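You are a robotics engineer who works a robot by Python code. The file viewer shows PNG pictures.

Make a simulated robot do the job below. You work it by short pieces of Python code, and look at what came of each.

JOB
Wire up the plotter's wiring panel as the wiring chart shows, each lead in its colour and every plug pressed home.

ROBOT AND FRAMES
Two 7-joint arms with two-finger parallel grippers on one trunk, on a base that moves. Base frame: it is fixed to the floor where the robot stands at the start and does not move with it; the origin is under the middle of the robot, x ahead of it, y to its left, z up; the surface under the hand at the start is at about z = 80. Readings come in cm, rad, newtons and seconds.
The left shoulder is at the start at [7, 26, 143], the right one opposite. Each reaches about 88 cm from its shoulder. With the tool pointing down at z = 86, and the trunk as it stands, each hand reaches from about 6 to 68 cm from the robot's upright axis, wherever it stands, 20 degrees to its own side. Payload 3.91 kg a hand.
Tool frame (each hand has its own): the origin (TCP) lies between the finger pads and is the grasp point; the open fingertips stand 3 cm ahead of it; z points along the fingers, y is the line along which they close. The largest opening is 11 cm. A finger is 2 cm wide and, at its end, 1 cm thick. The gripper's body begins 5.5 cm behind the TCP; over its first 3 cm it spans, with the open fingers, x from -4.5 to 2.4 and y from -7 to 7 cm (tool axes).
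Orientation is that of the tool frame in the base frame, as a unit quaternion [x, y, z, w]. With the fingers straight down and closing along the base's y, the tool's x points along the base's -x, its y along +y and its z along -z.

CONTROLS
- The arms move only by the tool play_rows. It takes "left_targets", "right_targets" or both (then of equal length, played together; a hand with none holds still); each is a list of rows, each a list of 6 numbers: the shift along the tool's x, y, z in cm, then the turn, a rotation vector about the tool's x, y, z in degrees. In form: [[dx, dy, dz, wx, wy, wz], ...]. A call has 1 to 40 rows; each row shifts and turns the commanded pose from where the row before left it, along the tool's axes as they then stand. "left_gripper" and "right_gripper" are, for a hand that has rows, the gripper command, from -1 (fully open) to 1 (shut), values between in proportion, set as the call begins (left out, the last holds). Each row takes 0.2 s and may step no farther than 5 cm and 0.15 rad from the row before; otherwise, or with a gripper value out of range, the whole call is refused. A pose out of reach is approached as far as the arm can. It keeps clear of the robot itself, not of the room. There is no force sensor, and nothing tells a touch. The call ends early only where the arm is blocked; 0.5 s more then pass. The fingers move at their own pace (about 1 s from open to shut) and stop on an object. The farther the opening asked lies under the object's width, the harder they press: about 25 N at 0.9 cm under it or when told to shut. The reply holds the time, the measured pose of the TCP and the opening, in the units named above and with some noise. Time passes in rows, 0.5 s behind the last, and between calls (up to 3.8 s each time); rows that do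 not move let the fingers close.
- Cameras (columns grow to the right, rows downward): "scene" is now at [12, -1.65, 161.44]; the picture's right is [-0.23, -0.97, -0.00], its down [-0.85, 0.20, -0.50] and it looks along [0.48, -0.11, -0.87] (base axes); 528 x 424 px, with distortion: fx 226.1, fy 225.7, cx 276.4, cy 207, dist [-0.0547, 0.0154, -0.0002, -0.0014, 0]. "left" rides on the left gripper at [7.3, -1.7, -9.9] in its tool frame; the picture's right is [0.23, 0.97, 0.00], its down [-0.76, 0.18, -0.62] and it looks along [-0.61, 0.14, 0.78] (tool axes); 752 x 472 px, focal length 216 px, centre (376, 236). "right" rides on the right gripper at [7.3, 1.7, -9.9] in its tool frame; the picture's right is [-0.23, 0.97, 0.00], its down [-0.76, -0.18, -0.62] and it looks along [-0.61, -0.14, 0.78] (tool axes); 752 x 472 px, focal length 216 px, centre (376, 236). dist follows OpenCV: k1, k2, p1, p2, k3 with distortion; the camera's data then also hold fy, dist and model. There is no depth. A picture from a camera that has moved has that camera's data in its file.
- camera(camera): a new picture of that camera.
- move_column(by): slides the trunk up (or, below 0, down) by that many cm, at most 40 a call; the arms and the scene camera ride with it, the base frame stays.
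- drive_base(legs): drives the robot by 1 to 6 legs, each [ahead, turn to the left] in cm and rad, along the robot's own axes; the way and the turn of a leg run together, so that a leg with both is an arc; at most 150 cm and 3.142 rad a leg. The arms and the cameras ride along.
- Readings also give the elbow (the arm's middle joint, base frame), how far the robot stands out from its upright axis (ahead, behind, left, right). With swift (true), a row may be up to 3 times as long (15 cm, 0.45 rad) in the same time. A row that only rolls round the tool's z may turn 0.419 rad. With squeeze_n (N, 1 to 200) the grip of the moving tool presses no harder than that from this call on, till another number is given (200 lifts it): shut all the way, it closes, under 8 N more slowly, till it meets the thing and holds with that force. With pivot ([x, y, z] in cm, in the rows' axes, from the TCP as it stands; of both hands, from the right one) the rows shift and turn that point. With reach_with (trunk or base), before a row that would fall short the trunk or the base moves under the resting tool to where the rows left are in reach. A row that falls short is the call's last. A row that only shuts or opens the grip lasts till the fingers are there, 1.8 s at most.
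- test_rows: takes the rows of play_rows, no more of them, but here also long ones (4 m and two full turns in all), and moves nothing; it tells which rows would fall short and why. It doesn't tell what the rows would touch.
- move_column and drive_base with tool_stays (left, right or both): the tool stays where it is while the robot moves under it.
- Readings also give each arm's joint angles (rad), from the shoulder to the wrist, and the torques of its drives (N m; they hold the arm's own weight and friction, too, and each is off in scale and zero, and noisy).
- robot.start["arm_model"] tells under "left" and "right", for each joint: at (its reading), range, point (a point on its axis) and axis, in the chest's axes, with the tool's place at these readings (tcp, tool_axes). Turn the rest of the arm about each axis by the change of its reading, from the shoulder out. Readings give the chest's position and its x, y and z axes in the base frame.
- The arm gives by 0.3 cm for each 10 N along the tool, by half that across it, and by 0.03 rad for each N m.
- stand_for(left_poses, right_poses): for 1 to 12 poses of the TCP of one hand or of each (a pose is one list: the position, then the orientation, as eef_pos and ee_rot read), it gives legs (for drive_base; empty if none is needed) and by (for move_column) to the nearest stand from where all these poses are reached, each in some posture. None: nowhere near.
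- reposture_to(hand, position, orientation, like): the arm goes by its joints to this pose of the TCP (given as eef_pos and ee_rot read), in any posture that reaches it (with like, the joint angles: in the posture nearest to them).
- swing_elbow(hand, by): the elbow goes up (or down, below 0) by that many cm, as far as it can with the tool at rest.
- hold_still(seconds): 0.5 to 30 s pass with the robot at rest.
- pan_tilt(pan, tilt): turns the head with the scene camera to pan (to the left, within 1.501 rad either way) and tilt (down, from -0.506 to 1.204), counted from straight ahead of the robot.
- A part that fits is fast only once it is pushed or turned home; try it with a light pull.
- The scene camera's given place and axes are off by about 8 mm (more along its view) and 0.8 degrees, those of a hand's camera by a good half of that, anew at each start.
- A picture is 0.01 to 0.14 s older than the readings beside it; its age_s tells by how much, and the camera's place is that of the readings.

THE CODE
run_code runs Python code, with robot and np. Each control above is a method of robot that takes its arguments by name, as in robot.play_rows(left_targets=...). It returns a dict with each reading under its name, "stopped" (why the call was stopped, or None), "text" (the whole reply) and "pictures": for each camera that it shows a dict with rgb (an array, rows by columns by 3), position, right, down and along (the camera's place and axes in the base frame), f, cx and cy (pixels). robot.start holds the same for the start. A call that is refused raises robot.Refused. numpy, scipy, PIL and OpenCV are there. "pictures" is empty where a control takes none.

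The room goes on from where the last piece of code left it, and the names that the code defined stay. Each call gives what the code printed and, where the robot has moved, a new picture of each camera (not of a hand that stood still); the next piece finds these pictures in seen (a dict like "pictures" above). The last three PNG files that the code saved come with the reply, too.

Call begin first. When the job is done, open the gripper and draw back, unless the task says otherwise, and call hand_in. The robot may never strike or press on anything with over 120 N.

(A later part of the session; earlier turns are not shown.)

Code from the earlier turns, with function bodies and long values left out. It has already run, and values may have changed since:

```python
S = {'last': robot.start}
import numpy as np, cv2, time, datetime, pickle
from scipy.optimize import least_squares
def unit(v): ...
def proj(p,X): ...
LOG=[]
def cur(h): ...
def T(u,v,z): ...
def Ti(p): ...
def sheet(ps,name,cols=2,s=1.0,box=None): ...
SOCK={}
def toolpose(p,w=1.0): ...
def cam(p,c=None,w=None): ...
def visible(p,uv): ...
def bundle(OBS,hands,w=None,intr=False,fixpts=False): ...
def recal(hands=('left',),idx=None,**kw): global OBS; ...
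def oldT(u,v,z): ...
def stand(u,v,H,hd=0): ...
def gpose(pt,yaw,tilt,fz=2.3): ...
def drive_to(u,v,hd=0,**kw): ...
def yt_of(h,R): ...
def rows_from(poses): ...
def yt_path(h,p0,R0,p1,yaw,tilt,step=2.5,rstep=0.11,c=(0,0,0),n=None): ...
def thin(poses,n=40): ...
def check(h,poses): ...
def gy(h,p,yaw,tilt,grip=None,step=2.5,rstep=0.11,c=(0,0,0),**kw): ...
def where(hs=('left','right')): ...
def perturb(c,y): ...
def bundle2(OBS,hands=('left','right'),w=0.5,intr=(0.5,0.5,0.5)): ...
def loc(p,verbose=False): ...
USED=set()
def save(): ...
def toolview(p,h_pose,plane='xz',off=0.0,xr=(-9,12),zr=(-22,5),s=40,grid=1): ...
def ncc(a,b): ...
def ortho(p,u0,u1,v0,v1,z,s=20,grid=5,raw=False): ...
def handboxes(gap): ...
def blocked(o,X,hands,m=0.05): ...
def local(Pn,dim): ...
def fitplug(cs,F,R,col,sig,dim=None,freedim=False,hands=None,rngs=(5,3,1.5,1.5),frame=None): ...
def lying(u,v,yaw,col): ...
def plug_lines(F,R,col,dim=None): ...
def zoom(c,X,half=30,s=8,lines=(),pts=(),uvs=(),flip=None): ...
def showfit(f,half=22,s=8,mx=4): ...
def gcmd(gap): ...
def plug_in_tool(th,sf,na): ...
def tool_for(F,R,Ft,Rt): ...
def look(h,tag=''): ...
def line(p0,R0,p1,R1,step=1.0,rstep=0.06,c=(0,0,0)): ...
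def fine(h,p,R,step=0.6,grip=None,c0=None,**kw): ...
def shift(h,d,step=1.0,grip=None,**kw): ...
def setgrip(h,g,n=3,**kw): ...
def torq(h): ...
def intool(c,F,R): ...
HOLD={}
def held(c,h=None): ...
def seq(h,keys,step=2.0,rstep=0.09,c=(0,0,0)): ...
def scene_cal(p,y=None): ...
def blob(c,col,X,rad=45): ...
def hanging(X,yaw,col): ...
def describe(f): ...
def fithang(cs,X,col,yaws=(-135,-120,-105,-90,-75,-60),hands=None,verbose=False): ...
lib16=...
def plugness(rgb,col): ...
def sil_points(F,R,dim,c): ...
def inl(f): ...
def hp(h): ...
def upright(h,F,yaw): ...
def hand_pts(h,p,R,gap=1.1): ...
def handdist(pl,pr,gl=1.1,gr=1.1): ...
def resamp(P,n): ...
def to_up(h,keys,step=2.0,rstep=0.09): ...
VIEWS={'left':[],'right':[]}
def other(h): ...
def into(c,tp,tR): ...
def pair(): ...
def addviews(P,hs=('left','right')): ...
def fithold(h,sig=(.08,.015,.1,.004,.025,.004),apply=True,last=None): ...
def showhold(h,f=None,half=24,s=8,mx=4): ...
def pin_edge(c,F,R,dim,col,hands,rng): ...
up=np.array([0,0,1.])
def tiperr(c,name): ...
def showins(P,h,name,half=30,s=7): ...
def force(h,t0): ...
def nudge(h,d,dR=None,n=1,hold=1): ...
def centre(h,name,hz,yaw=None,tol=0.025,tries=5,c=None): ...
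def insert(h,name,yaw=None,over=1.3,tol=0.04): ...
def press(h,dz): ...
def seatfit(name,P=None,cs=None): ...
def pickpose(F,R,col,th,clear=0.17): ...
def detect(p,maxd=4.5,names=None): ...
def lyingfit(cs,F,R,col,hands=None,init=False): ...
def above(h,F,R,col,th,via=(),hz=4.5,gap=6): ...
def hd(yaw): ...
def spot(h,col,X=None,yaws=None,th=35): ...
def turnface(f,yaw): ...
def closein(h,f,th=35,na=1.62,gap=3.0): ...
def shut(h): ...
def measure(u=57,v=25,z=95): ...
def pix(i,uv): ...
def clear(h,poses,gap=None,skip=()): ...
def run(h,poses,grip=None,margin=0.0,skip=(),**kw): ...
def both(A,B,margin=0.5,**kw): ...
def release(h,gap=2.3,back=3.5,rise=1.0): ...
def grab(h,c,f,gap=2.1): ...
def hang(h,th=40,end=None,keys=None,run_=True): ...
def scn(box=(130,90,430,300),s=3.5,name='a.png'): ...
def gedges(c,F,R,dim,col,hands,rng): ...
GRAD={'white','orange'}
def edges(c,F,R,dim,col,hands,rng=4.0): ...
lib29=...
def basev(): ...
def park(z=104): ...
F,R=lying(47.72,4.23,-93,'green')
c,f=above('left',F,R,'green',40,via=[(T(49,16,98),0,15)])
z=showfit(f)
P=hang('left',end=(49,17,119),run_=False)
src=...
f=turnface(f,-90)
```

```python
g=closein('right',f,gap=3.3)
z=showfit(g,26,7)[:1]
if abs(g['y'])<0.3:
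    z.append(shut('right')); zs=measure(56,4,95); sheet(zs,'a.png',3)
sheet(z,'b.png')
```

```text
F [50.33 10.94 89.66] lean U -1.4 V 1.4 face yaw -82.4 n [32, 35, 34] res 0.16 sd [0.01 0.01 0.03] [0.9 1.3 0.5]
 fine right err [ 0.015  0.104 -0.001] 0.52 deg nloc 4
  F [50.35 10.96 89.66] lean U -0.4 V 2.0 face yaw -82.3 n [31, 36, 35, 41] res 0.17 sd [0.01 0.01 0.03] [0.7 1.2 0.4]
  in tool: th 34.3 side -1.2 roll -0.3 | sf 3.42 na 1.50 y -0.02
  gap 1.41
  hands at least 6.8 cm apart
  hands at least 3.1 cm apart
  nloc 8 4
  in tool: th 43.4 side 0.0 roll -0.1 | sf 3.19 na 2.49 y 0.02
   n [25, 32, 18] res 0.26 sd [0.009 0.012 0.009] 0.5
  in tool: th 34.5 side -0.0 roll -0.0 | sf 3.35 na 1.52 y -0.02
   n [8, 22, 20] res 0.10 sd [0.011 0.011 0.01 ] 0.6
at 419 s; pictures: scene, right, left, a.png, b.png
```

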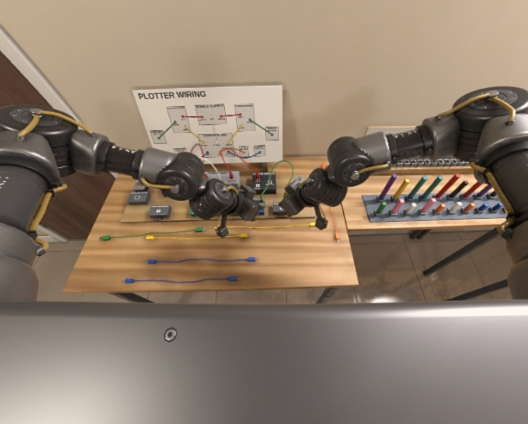

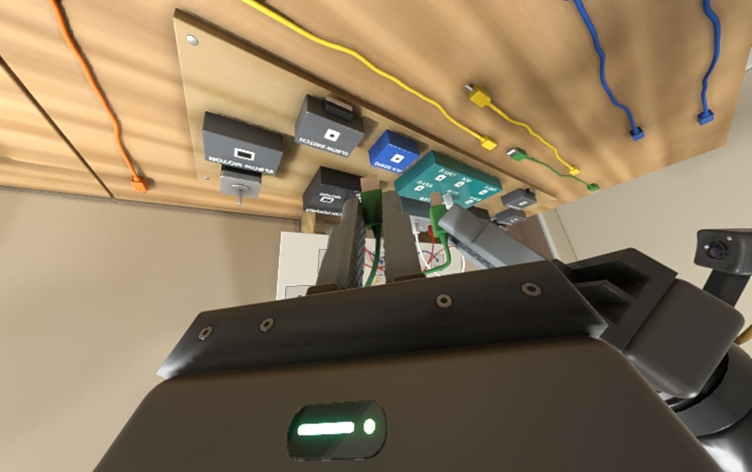

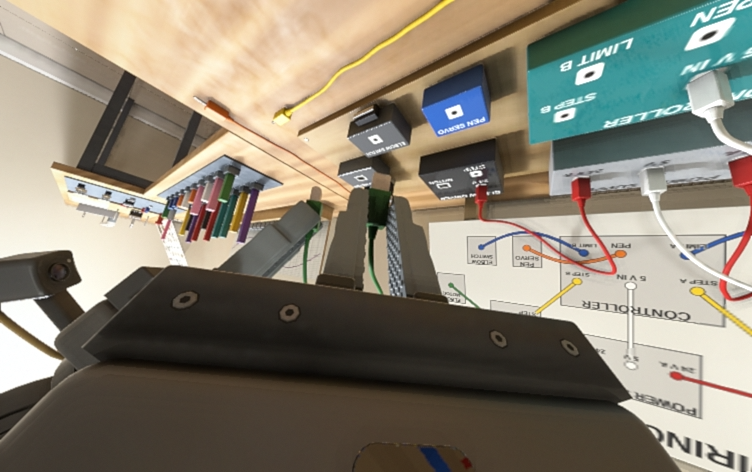

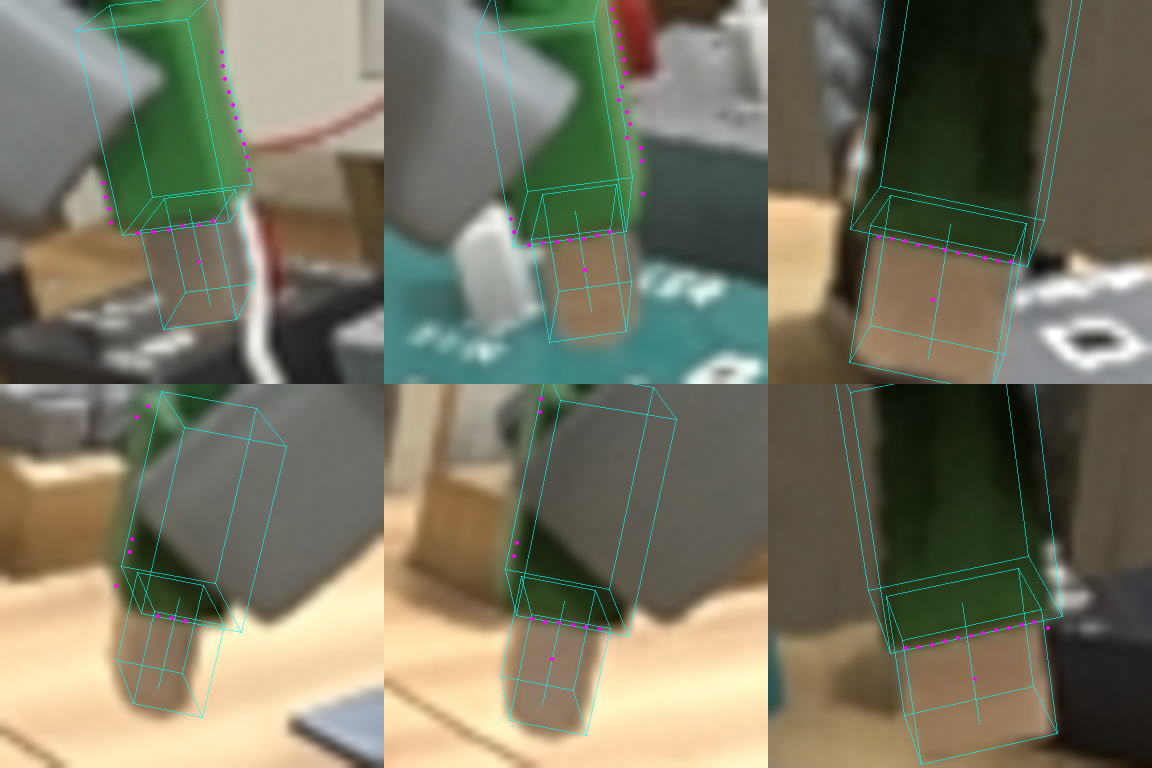

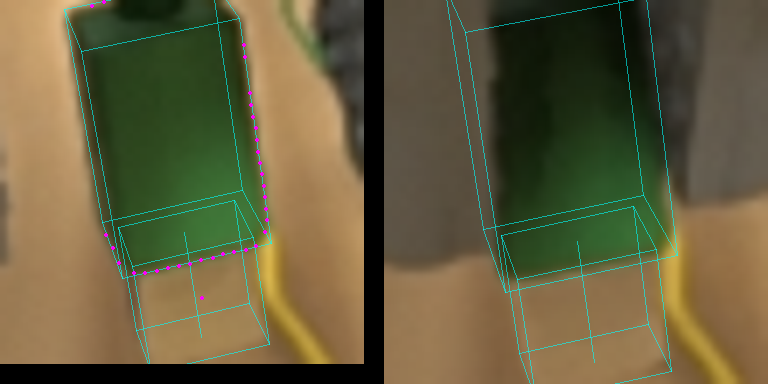

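```python
HOLD['left']=plug_in_tool(41,3.28,2.42); HOLD['right']=plug_in_tool(34.5,3.38,1.55)
both(to_up('left',[(T(64,6,92),165),(SOCK['ED_M']+2.6*up,180)]),to_up('right',[(T(62,-3,92),-115),(T(69.5,-4.5,90.5),-95)]))
where(); P=pair(); print(P['left']['nloc'],P['right']['nloc']); addviews(P,('left',))
GRAD.add('green')
fl=fithold('left',apply=False); GRAD.discard('green'); fl2=fithold('left',apply=False); tiperr(P['left'],'ED_M')
sheet(showhold('left',fl,half=26,s=8)+showins(P,'left','ED_M',26,8),'a.png',3)
```

```text
hands at least 3.1 cm apart
left [71.29  5.09 90.33] [180.  -41.1] gap 1.39 q [ 1.28  0.04 -1.85  1.16 -0.81 -0.79  2.56] elbow [ 49.  27. 121.]
right [69.59 -5.96 93.8 ] [-94.9 -34.6] gap 1.41 q [ 1.48  0.25 -2.14  1.06 -0.45  0.51  1.14] elbow [ 48. -30. 127.]
3 3
  in tool: th 43.2 side -0.1 roll -0.0 | sf 3.19 na 2.50 y -0.02
   n [15, 21, 10] res 0.52 sd [0.028 0.011 0.012] 0.7
  in tool: th 42.5 side -0.1 roll -0.1 | sf 3.23 na 2.46 y -0.02
   n [24, 33, 20] res 0.30 sd [0.01  0.01  0.011] 0.6
  left tip-socket U -0.099 V -0.117 z 1.342 | lean 0.0 -0.3 | nloc 3
at 422 s; pictures: scene, right, left, a.png
```

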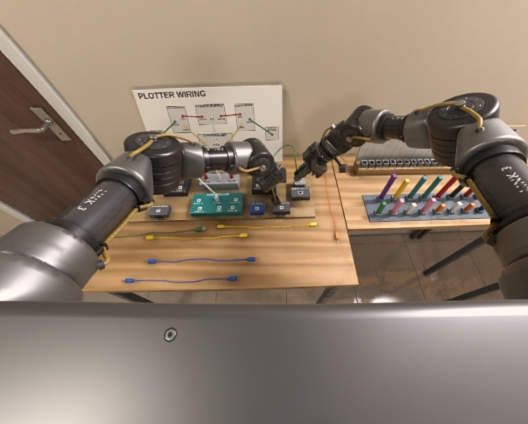

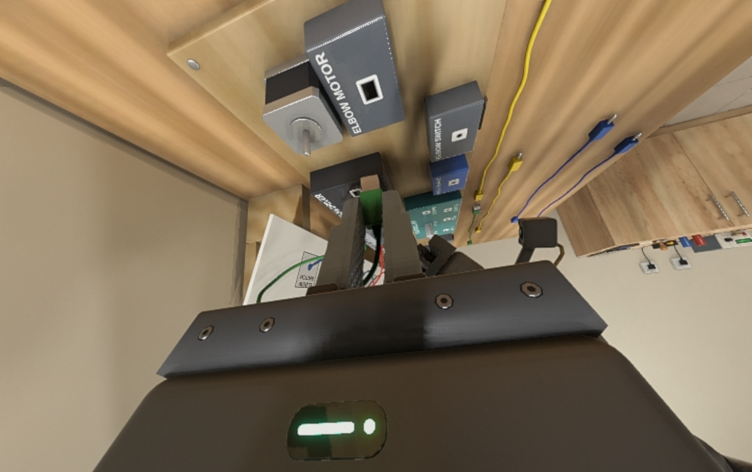

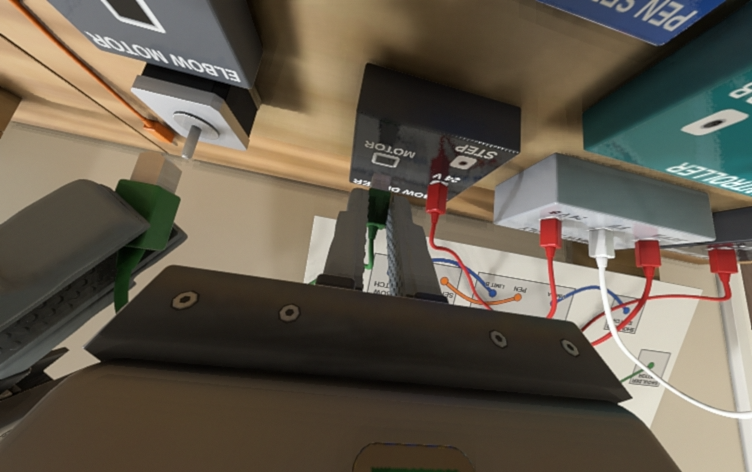

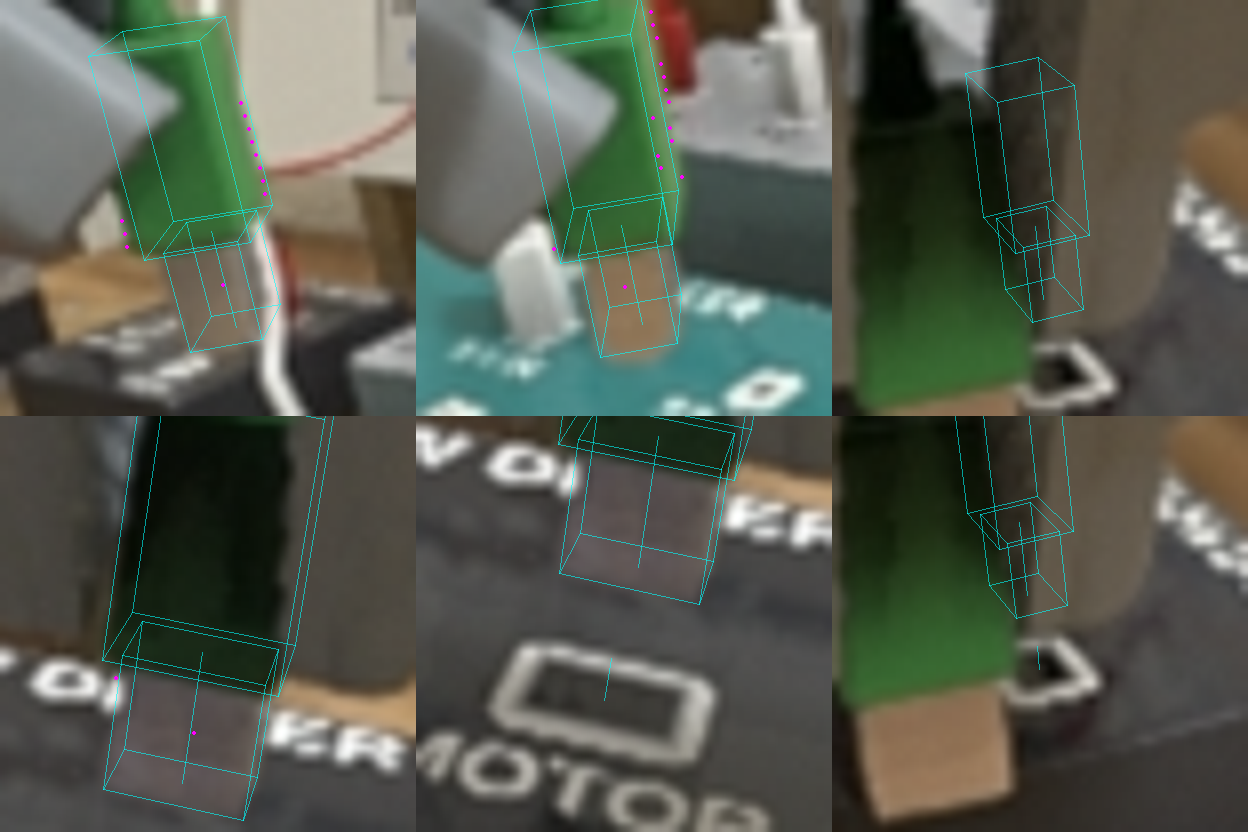

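```python
VIEWS['right']=[]; addviews(P,('right',)); fr=fithold('right',apply=False); z=showhold('right',fr,half=45,s=4)[:1]
run('right',to_up('right',[(T(66,-3,89),-100)],1.5),margin=0.5)
print(handdist(cur('left'),cur('right')))
P=pair(); print(P['left']['nloc'],P['right']['nloc']); VIEWS['left']=[]; addviews(P,('left',))
fl=fithold('left',apply=False); tiperr(P['left'],'ED_M')
sheet(z+showhold('left',fl,half=22,s=10)[:1]+showins(P,'left','ED_M',22,10)[1:],'a.png',3)
```

```text
in tool: th 37.9 side 0.1 roll 0.0 | sf 3.31 na 1.73 y -0.01
   n [63, 25] res 0.15 sd [0.004 0.007 0.007] 0.3
2.60554240256035
3 3
  in tool: th 40.5 side -0.0 roll -0.0 | sf 3.32 na 2.38 y -0.02
   n [1, 22] res 0.16 sd [0.026 0.011 0.056] 1.3
  left tip-socket U -0.124 V -0.117 z 1.354 | lean 0.0 -0.3 | nloc 3
at 424 s; pictures: scene, right, a.png
```

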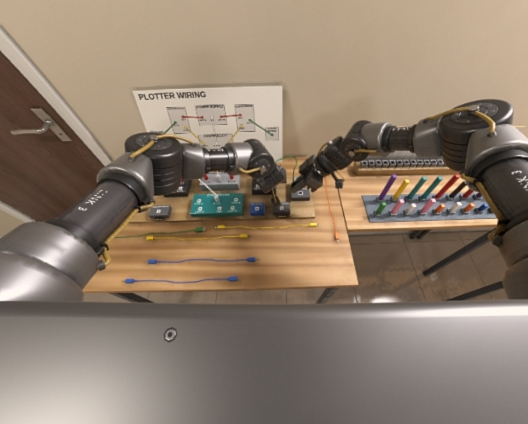

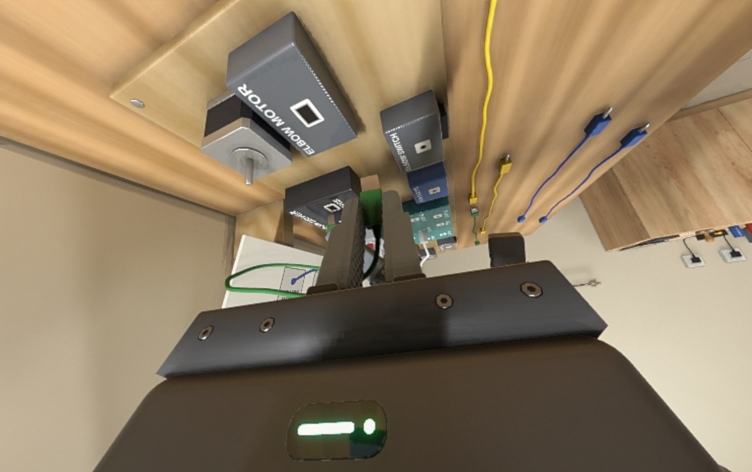

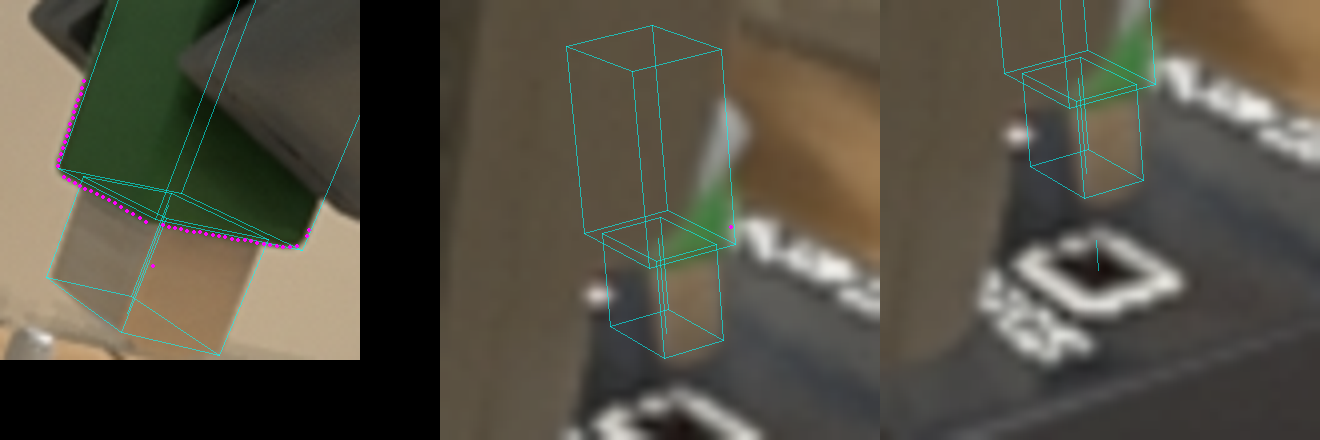

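```python
HOLD['left']=plug_in_tool(42.3,3.24,2.46); HOLD['right']=plug_in_tool(37.5,3.32,1.71)
run('right',to_up('right',[(T(65.5,-4.5,90),-103)],1.5),margin=0.5)
ok=insert('left','ED_M',yaw=179.85); print(ok); P=pair(); sheet(showins(P,'left','ED_M',24,9),'a.png')
```

```text
left tip-socket U -0.144 V -0.076 z 1.338 | lean -1.3 -0.3 | nloc 3
  left tip-socket U -0.069 V 0.104 z 0.238 | lean -0.0 0.2 | nloc 1
  left tip-socket U 0.220 V 0.114 z 0.311 | lean -0.1 -0.2 | nloc 1
  left tip-socket U -0.117 V -0.084 z 0.288 | lean 0.2 0.1 | nloc 2
  left tip-socket U 0.062 V -0.035 z 0.435 | lean 0.1 0.0 | nloc 1
  cmd -0.55 [-1.7  1.2  4.4]  left tip-socket U 0.004 V 0.014 z -0.486 | lean 0.2 0.0 | nloc 2
  cmd -1.70 [-2.   0.7 14.5]  left tip-socket U 0.022 V 0.023 z -1.175 | lean 0.8 0.0 | nloc 2
  cmd -2.50 [-4.1  4.  28.9]  left tip-socket U 0.060 V 0.016 z -1.233 | lean 1.7 0.1 | nloc 2
True
at 431 s; pictures: scene, right, left, a.png
```

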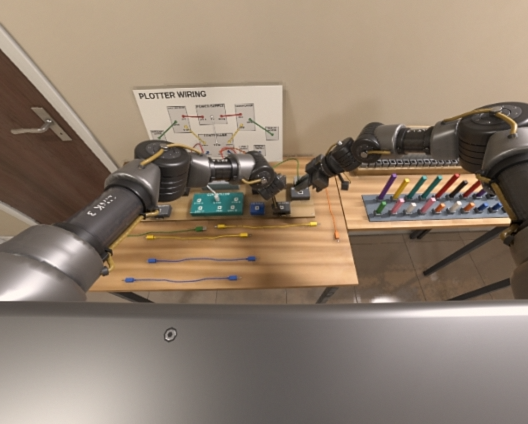

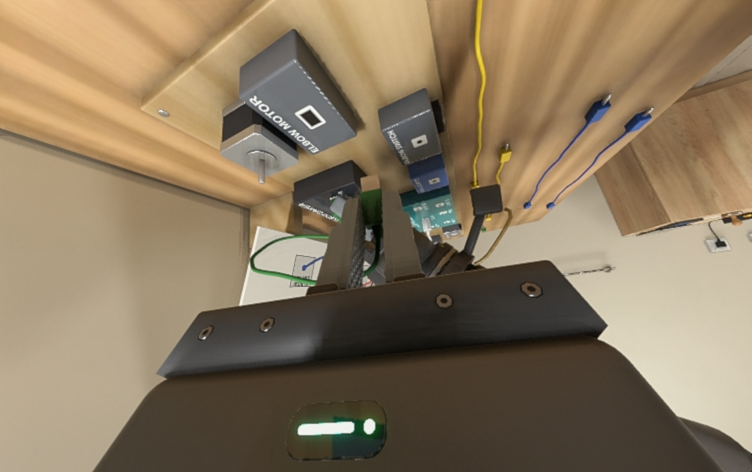

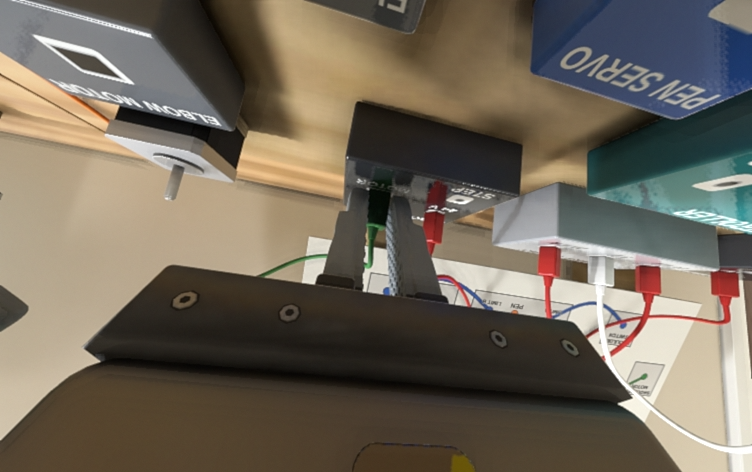

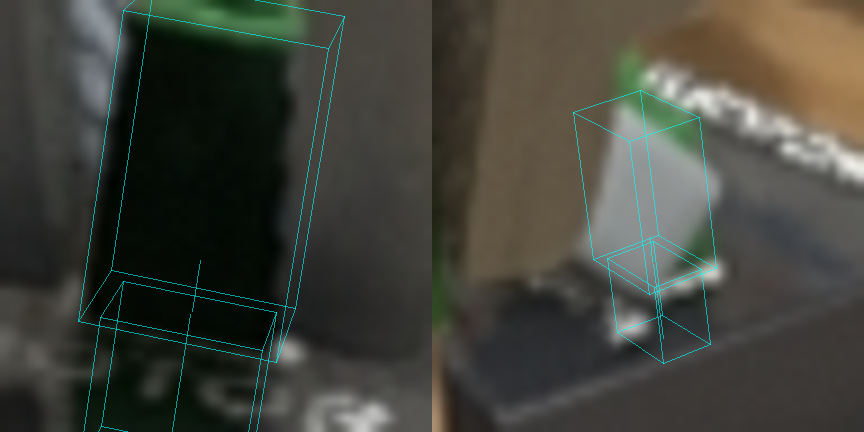

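```python
release('left'); z=seatfit('ED_M')
run('left',seq('left',[(T(63,8,94),160,-38),(T(58,10,95),125,-38)],1.5))
lib31 = r'''
TOPS=dict(ctrl=(60.6,69.1,15.7,34.5,83.795),ps=(72.6,79.1,17.6,32.5,85.39),sd=(70.1,78.7,38.1,47.1,84.406),ed=(70.1,78.7,3.0,12.1,84.372),sm=(66.5,71.1,53.2,60.0,83.816),em=(66.4,71.0,-9.9,-3.0,83.763),ss=(60.5,64.5,43.2,50.0,83.615),es=(60.4,64.5,-2.0,4.0,83.575),pen=(60.4,64.5,7.7,12.4,83.583))
TS=25
def build_tex():
    TEX={}
    for n,(u0,u1,v0,v1,z) in TOPS.items():
        X=T((u0+u1)/2,(v0+v1)/2,z); cand=[]
        for p in LOG[:47]:
            if p['cam']=='scene': continue
            c=loc(p); d=(X-c['position'])@c['along']; el=unit(c['position']-X)[2]
            if c['nloc']<5 or d<5 or el<0.6: continue
            G=np.array([T(u,v,z) for u in np.linspace(u0,u1,5) for v in np.linspace(v0,v1,7)]); uv=proj(c,G)
            if uv.min()<2 or uv[:,0].max()>749 or blocked(c['position'],G,[(c['tp'],c['tR'],c['gap'])],0.2).any(): continue
            im=ortho(p,u0,u1,v0,v1,z,s=TS,raw=True).astype(np.float32).min(2)
            if np.median(im)>205: continue
            cand.append((d/np.sqrt(el),im))
        cand=sorted(cand,key=lambda x:x[0])[:3]
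        TEX[n]=np.mean([(im-np.median(im))/im.std() for d,im in cand],0).astype(np.float32); print(n,[round(d) for d,im in cand])
    return TEX
'''
open('lib31.py','w').write(lib31); exec(lib31)
TEX=build_tex()
sheet([np.repeat(np.clip(110+40*t,0,255)[...,None],3,2) for t in TEX.values()],'a.png',3); sheet(z,'b.png')
```

```text
unloaded [ 3.5 -0.3  1.5]
  ED_M face above socket 0.069 +- 0.015 [39, 13]
ctrl [23, 24, 25]
ps [22, 23, 28]
sd [20, 24, 24]
ed [20, 25, 33]
sm [21, 22, 22]
em [33, 38]
ss [20, 22, 23]
es [16, 18, 20]
pen [14, 17, 17]
at 437 s; pictures: scene, left, a.png, b.png
```

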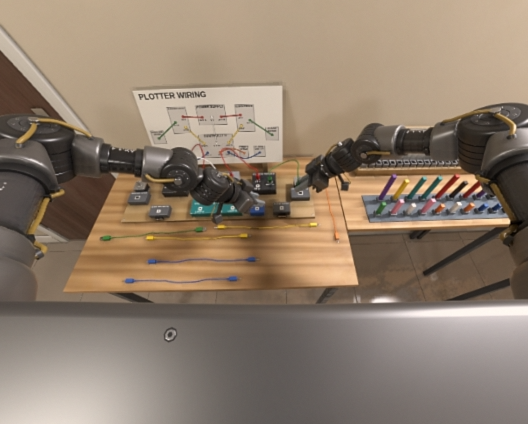

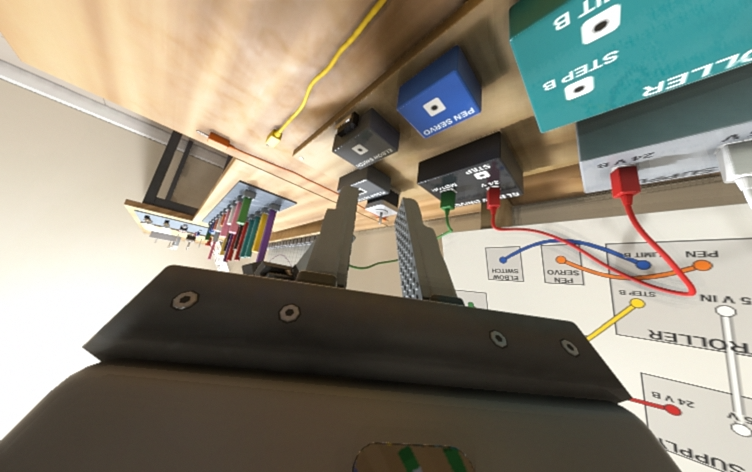

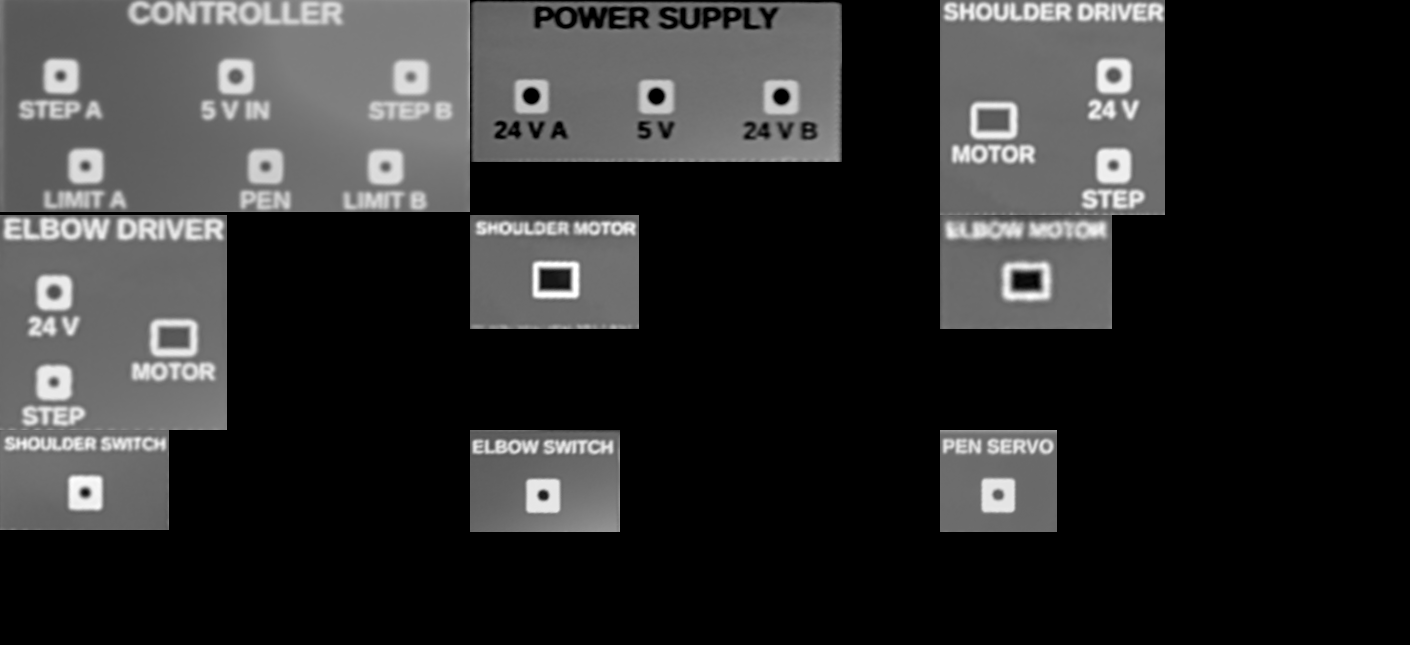

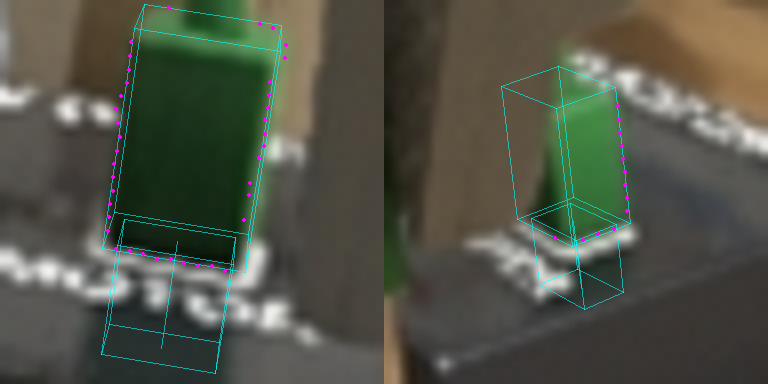

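```python
lib32 = r'''
def make_marks():
    M=[]
    for n,(u0,u1,v0,v1,z) in TOPS.items():
        t=TEX[n]; hp_=np.abs(t-cv2.GaussianBlur(t,(0,0),12)); e=cv2.blur((hp_>0.7).astype(np.float32),(45,25)); e[:10]=0; e[-8:]=0; e[:,:15]=0; e[:,-15:]=0
        while e.max()>0.22:
            y,x=np.unravel_index(np.argmax(e),e.shape); e[max(0,y-22):y+22,max(0,x-42):x+42]=0
            M.append((n,max(0,y-20),min(t.shape[0],y+20),max(0,x-30),min(t.shape[1],x+30),u1-(y+.5)/TS,v1-(x+.5)/TS))
    return M
MARKS=make_marks()
def marks(c,rng=2.5):
    out=[]; img=np.asarray(c['rgb'],np.float32).min(2); k=3; pad=int(rng*k)
    for n,y0,y1,x0,x1,u,v in MARKS:
        u0,u1,v0,v1,z=TOPS[n]; X=T(u,v,z); d=(X-c['position'])@c['along']
        if d<3.5 or d>30 or unit(c['position']-X)[2]<0.22: continue
        if any(abs(u-Ti(SOCK[s])[0])<1.0 and abs(v-Ti(SOCK[s])[1])<1.5 for s in USED): continue
        src=np.array([[x0,y0],[x1-1,y0],[x1-1,y1-1],[x0,y1-1]],np.float32); G=np.array([T(u1-(y+.5)/TS,v1-(x+.5)/TS,z) for x,y in src])
        if ((G-c['position'])@c['along']).min()<2.5: continue
        uv=proj(c,G); lo=np.floor(uv.min(0)).astype(int)-4; hi=np.ceil(uv.max(0)).astype(int)+5
        if lo.min()<0 or hi[0]>752 or hi[1]>472 or (hi-lo).max()>110 or blocked(c['position'],np.vstack([G,X]),[(c['tp'],c['tR'],c['gap'])],0.1).any(): continue
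        I=cv2.resize(img[lo[1]:hi[1],lo[0]:hi[0]],None,fx=k,fy=k,interpolation=cv2.INTER_CUBIC); dst=((uv-lo+.5)*k-.5).astype(np.float32); H=cv2.getPerspectiveTransform(src,dst)
        t=TEX[n]; sq=np.linalg.norm(uv[3]-uv[0])*k/(y1-y0)
        W=cv2.warpPerspective(t,H,I.shape[::-1],flags=cv2.INTER_LINEAR,borderMode=cv2.BORDER_REPLICATE); W=cv2.GaussianBlur(W,(0,0),0.45*k)
        m=np.zeros(I.shape,np.uint8); cv2.fillConvexPoly(m,np.round(dst).astype(np.int32),1)
        if m.sum()<40*k*k: continue
        W=W[pad:-pad,pad:-pad]; m=m[pad:-pad,pad:-pad]; r=np.nan_to_num(cv2.matchTemplate(I,W,cv2.TM_CCOEFF_NORMED,mask=m.astype(np.float32)))
        y,x=np.unravel_index(np.argmax(r),r.shape)
        if r[y,x]<0.8 or r[y,x]>1.001 or min(y,x)<1 or max(y,x)>r.shape[0]-2: continue
        g=np.array([r[y,x+1]-r[y,x-1],r[y+1,x]-r[y-1,x]])/2; xy=(r[y+1,x+1]+r[y-1,x-1]-r[y+1,x-1]-r[y-1,x+1])/4
        A=-np.array([[r[y,x+1]+r[y,x-1]-2*r[y,x],xy],[xy,r[y+1,x]+r[y-1,x]-2*r[y,x]]]); w,V=np.linalg.eigh(A)
        if w[0]<=1e-4: continue
        s=np.linalg.solve(A,g)
        if np.abs(s).max()>1.2: continue
        sig=np.sqrt(0.06*(1.01-r[y,x])/(w*k*k)+0.07**2+(0.008*c['f']/d)**2*0.5)
        out.append((X,proj(c,X)+(np.array([x,y])+s-pad)/k,(V/sig).T))
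    return out
def loc(p,verbose=False):
    if 'loc' in p: return p['loc']
    c=cam(p); m=detect(p,maxd=3.0); O=[(SOCK[n],v,np.eye(2)/0.1) for n,v in m.items()]+marks(c); n=0
    if O:
        X=np.array([o[0] for o in O]); uv=np.array([o[1] for o in O]); W=np.array([o[2] for o in O]); keep=np.ones(len(O),bool)
        for it in range(2):
            f=lambda y:np.r_[np.einsum('nij,nj->ni',W[keep],proj(perturb(c,y),X[keep])-uv[keep]).ravel(),y/np.repeat([0.05,np.radians(0.07)],3)]
            s=least_squares(f,np.zeros(6),loss='soft_l1',f_scale=1.5,x_scale=[.05]*3+[.001]*3)
            e=np.linalg.norm(np.einsum('nij,nj->ni',W,proj(perturb(c,s.x),X)-uv),axis=1); k2=e<4.5
            if k2.all() or k2.sum()<1: break
            keep=k2
        c=perturb(c,s.x); n=int(keep.sum())
        if verbose: print('loc',p['i'],p['cam'],len(m),len(O),n,'res',np.round(np.median(e),2),Ti(s.x[:3]),np.degrees(s.x[3:]))
    c['nloc']=n; p['loc']=c; return c
'''
open('lib32.py','w').write(lib32); exec(lib32)
print(len(MARKS)); t=time.time()
for p in [LOG[i] for i in (20,26,37)]+LOG[-14:]:
    old=p.pop('loc',None)
    if old is None: continue
    c=loc(p,True); print('      vs old',Ti(c['tp']-old['tp']),old['nloc'])
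print(time.time()-t)
```

```text
107
loc 20 right 5 39 39 res 0.51 [0.057 0.018 0.052] [0.025 0.013 0.049]
      vs old [ 0.004 -0.002  0.015] 9
loc 26 right 6 43 43 res 0.75 [-0.006 -0.022 -0.036] [-0.019 -0.081  0.026]
      vs old [-0.01  -0.004  0.015] 11
loc 37 left 10 69 69 res 0.97 [-0.006  0.024  0.034] [ 0.008 -0.052 -0.058]
      vs old [-0.01  -0.001  0.02 ] 13
loc 219 right 3 25 24 res 0.96 [-0.047 -0.059  0.045] [-0.024  0.01   0.033]
      vs old [-0.037 -0.041  0.07 ] 3
loc 220 left 2 15 15 res 0.89 [ 0.024 -0.068 -0.114] [ 0.092 -0.088  0.111]
      vs old [ 0.041  0.016 -0.019] 3
loc 221 left 1 16 16 res 0.77 [ 0.042 -0.037 -0.003] [0.062 0.038 0.055]
      vs old [ 0.042 -0.037 -0.003] 1
loc 222 left 1 10 10 res 0.8 [-0.085 -0.141  0.023] [ 0.066 -0.     0.08 ]
      vs old [-0.085 -0.141  0.023] 1
loc 223 left 2 11 11 res 1.01 [-0.02 -0.03 -0.02] [ 0.007 -0.207  0.05 ]
      vs old [-0.008 -0.006  0.002] 2
loc 224 left 1 10 10 res 0.76 [-0.034  0.002 -0.079] [ 0.041  0.001 -0.008]
      vs old [-0.034  0.002 -0.079] 1
loc 225 left 2 11 11 res 1.06 [-0.042 -0.025 -0.006] [ 0.06  -0.035  0.038]
      vs old [-0.008 -0.008  0.013] 2
loc 226 left 2 12 12 res 1.62 [-0.002 -0.03   0.027] [ 0.021 -0.018  0.052]
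      vs old [-0.008 -0.007  0.011] 2
loc 227 left 2 11 11 res 1.34 [-0.003 -0.041 -0.073] [-0.001  0.004  0.017]
      vs old [-0.002 -0.003  0.008] 2
loc 228 left 2 11 11 res 1.41 [-0.003 -0.043 -0.074] [0.001 0.001 0.021]
      vs old [-0.003 -0.003  0.009] 2
loc 229 right 3 22 22 res 1.08 [-0.022 -0.021 -0.002] [ 0.064 -0.026  0.023]
      vs old [-0.01  -0.024  0.027] 3
loc 230 left 1 7 7 res 0.8 [-0.036 -0.077 -0.085] [ 0.083 -0.005 -0.022]
      vs old [-0.036 -0.077 -0.085] 1
loc 231 left 4 26 26 res 1.42 [ 0.002 -0.011  0.003] [ 0.048 -0.079 -0.012]
      vs old [-0.01  -0.011  0.021] 4
loc 232 right 3 22 22 res 0.94 [-0.065 -0.037 -0.111] [ 0.005 -0.05  -0.015]
      vs old [-0.024 -0.032  0.037] 3
7.186314105987549
at 437 s; pictures: none, as the robot has not moved
```

```python
gy('left',T(64,4,93),105,-38,grip=gcmd(7))
run('right',to_up('right',[(T(65,-6.4,89),-140),(SOCK['EM']+2.6*up,-180)],1.5),margin=0.5)
print(handdist(cur('left'),cur('right'),7,1.4))
P=pair(); print(P['left']['nloc'],P['right']['nloc']); VIEWS['right']=[]; addviews(P,('right',)); fr=fithold('right',apply=False); tiperr(P['right'],'EM')
sheet(showhold('right',fr,half=24,s=9)+showins(P,'right','EM',24,9),'a.png',4)
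```

```text
(off by 0.47 cm 0.20 deg) [ 0.182  0.022 -0.43 ]
2.0368740214905916
22 16
  in tool: th 37.8 side -0.0 roll -0.0 | sf 3.30 na 1.70 y -0.01
   n [24] res 0.05 sd [0.036 0.011 0.067] 1.4
  right tip-socket U -0.070 V -0.090 z 1.305 | lean -0.1 -0.1 | nloc 16
at 442 s; pictures: scene, right, left, a.png
```

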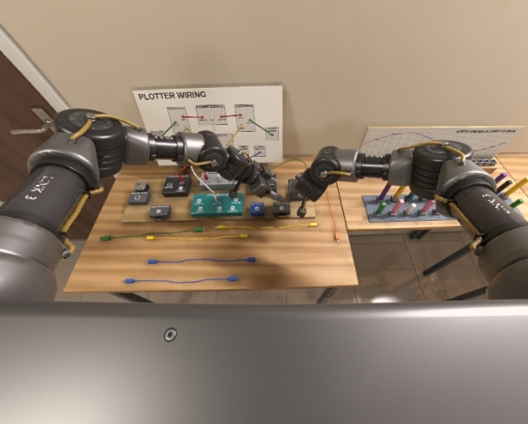

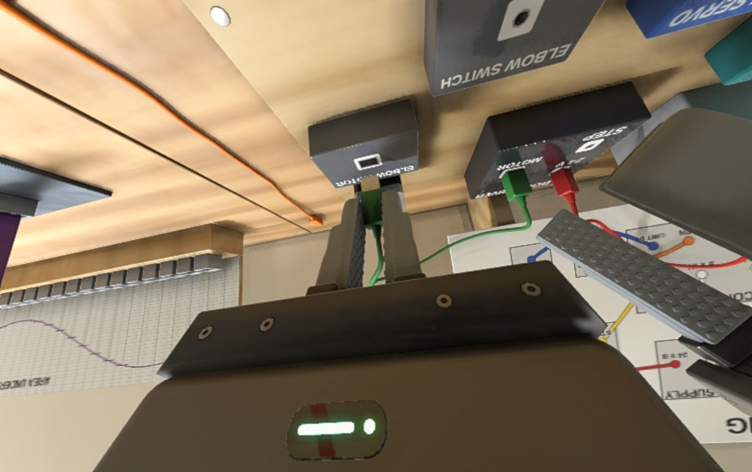

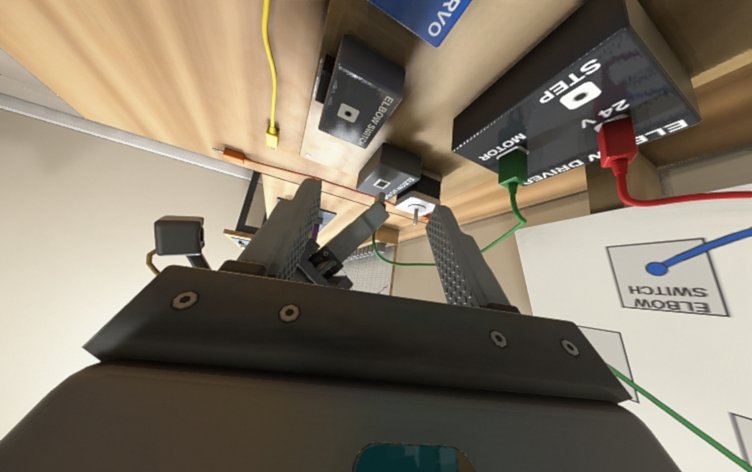

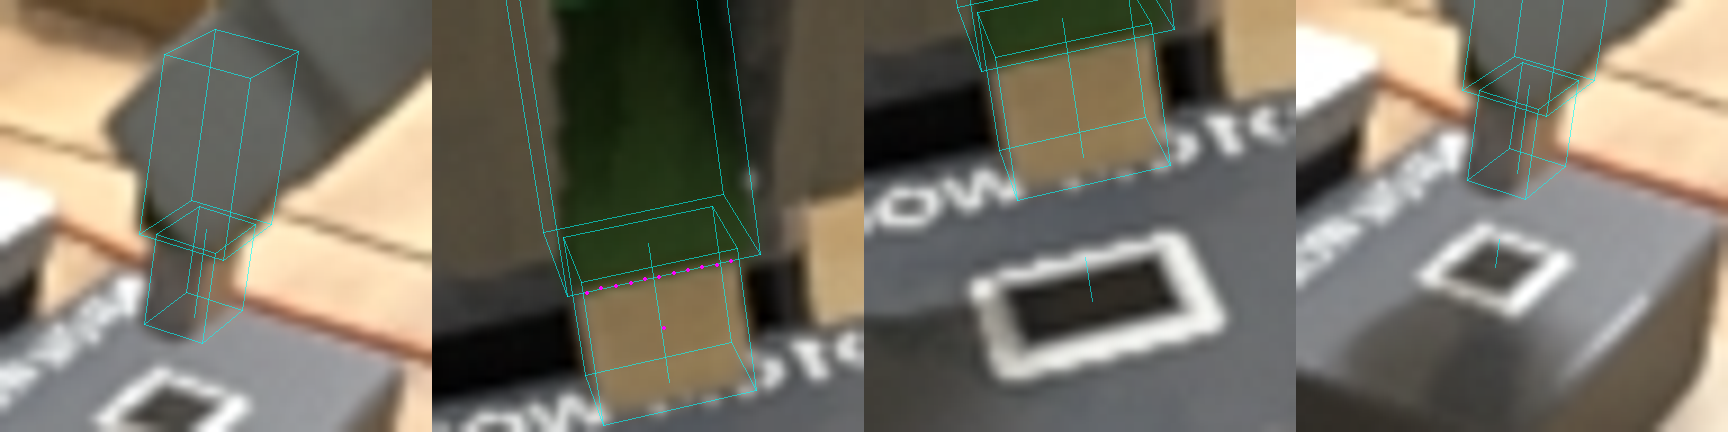

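```python
shift('left',(-1,2.5,0)); HOLD['right']=plug_in_tool(37.3,3.31,1.73)
ok=insert('right','EM',yaw=179.85); print(ok); P=pair(); z=showins(P,'right','EM',24,8)
if ok:
    release('right'); z+=seatfit('EM')
    shift('left',(-8,6,7),1.5,grip=gcmd(3)); run('right',seq('right',[(T(58,-11,98),-140,-35)]))
sheet(z,'b.png',4); scn((150,110,370,250),5)
```

```text
right tip-socket U -0.051 V -0.060 z 1.342 | lean 0.1 -0.0 | nloc 16
  right tip-socket U 0.213 V 0.076 z 0.351 | lean 0.2 0.0 | nloc 13
  right tip-socket U -0.077 V -0.076 z 0.286 | lean 0.2 -0.0 | nloc 12
  right tip-socket U -0.064 V -0.027 z 0.357 | lean -0.3 -0.0 | nloc 14
  right tip-socket U 0.002 V 0.041 z 0.287 | lean 0.1 -0.1 | nloc 11
  cmd -0.55 [-1.8 -1.4  5.7]  right tip-socket U -0.064 V 0.033 z -0.449 | lean 0.3 -0.2 | nloc 10
  cmd -1.70 [ 0.7 -1.2 11.8]  right tip-socket U -0.070 V 0.018 z -1.112 | lean 0.7 -0.2 | nloc 11
  cmd -2.50 [ 2.2 -2.6 22.8]  right tip-socket U 0.018 V 0.025 z -1.235 | lean 1.5 -0.2 | nloc 9
True
  unloaded [-4.  -1.6  5.3]
  EM face above socket 0.095 +- 0.017 [21, 34]
at 458 s; pictures: scene, right, left, b.png, a.png
```

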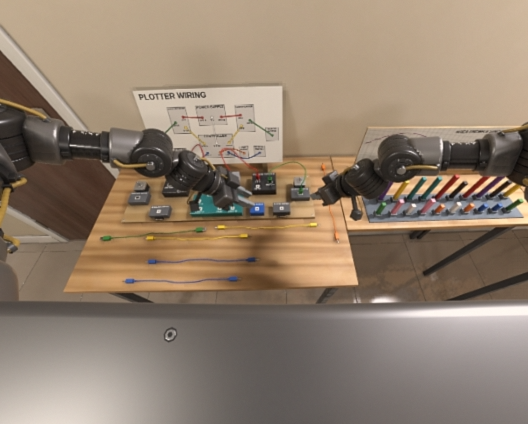

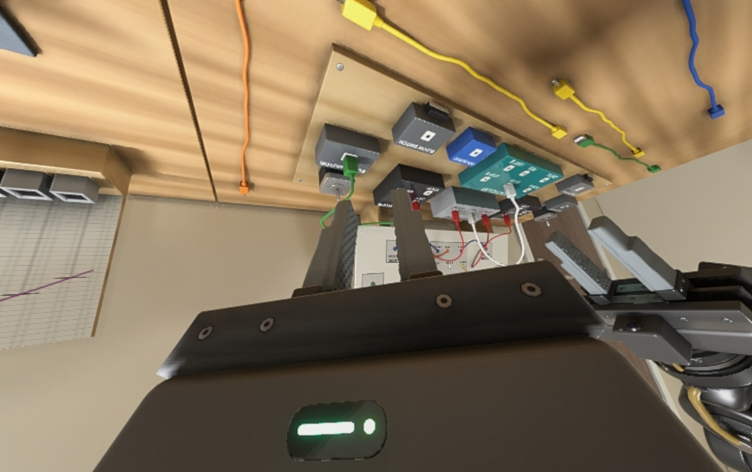

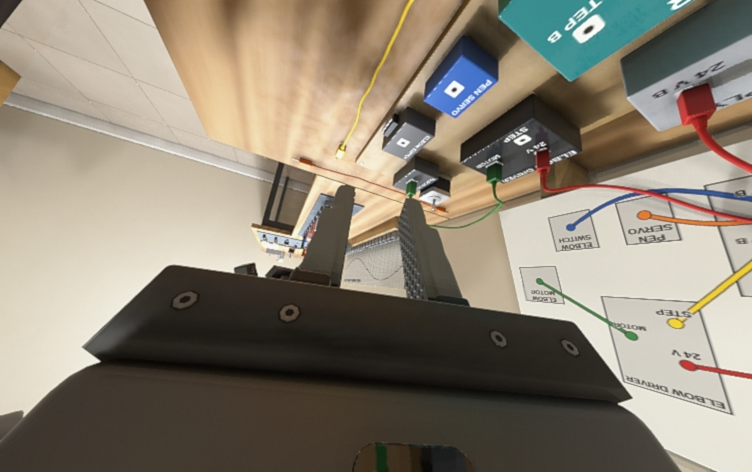

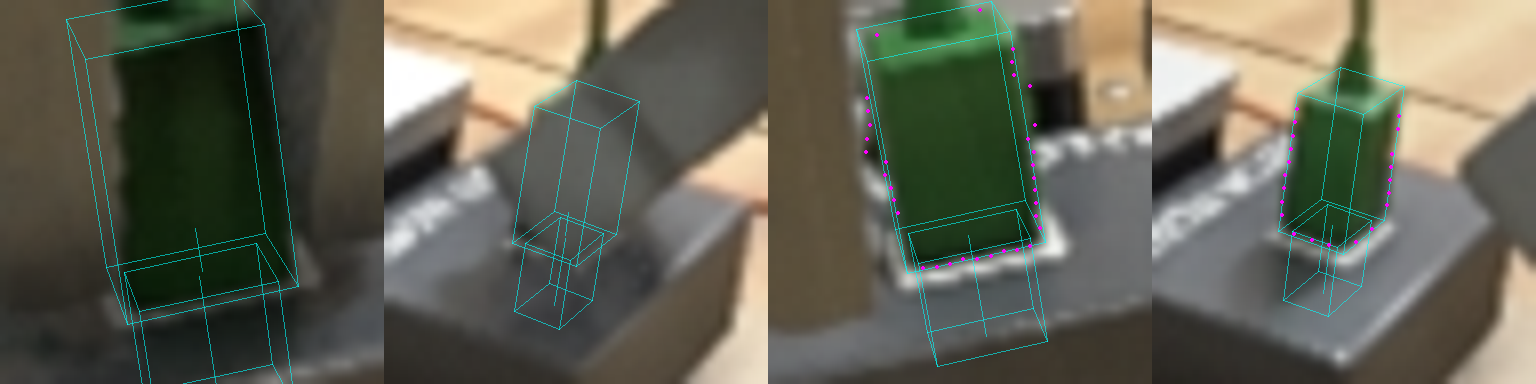

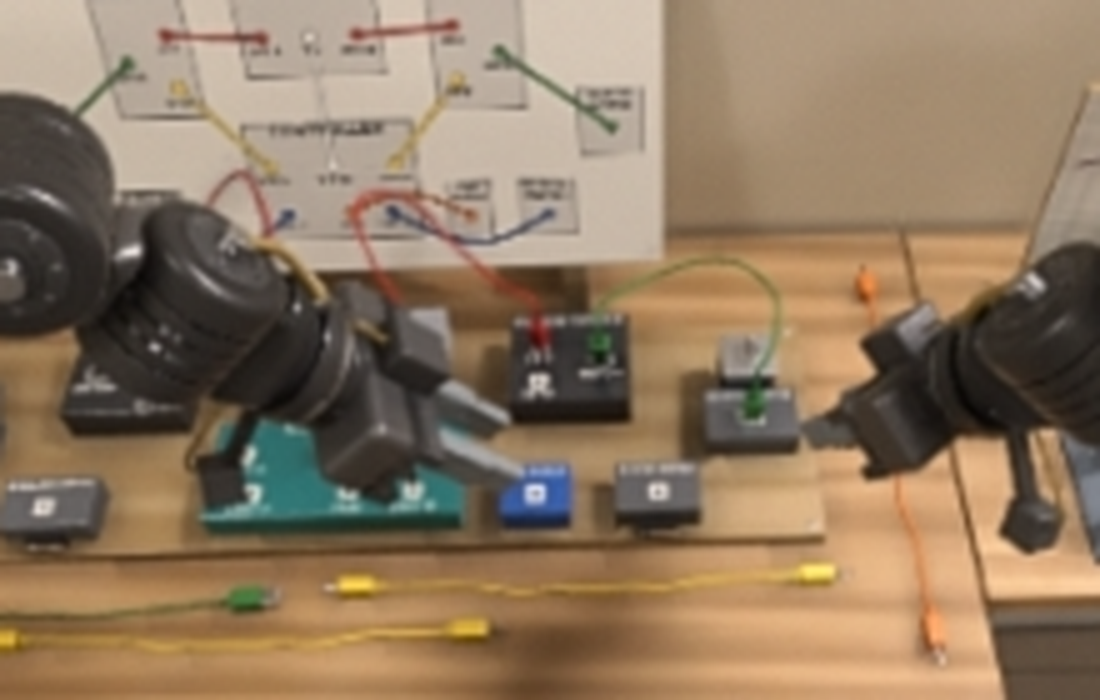

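```python
gy('left',T(50,24,104),90,-20); park(); r=drive_to(5,14)
F,R=lying(52.31,13.62,-90,'yellow')
c,f=above('left',F,R,'yellow',40,via=[(T(49,22,98),0,15)])
z=showfit(f)
z.append(grab('left',c,f))
P=hang('left',end=(49,27,119),keys=[(T(52,21,98),-90,50),(T(51.5,29,109),-90,50),(T(50,35,119),-90,45)],run_=False); print(check('left',P),clear('left',P))
sheet(z,'b.png')
```

```text
legs [[0, 1.5777612710194173], [9.61719147203692, 0], [0, -1.5446029255140112]]
base [ 4.72  13.649] 2.1108713128193983 None []
  lying F [52.31 13.61 80.57] yaw -89.5 [35] res 0.29
 fine left err [ 0.257 -0.019 -0.032] 0.24 deg nloc 7
  (refit not used)
 fine left err [-0.026  0.009  0.225] 0.44 deg nloc 0
  refit [ 0.08 -0.02] [39] 0.25
  in tool: th 40.1 side 1.1 roll 0.3 | sf 3.37 na 2.59 y -0.02
  gap 1.1
(True, 'every row is in reach') (3.21, 'table', 0)
at 485 s; pictures: scene, right, left, b.png
```

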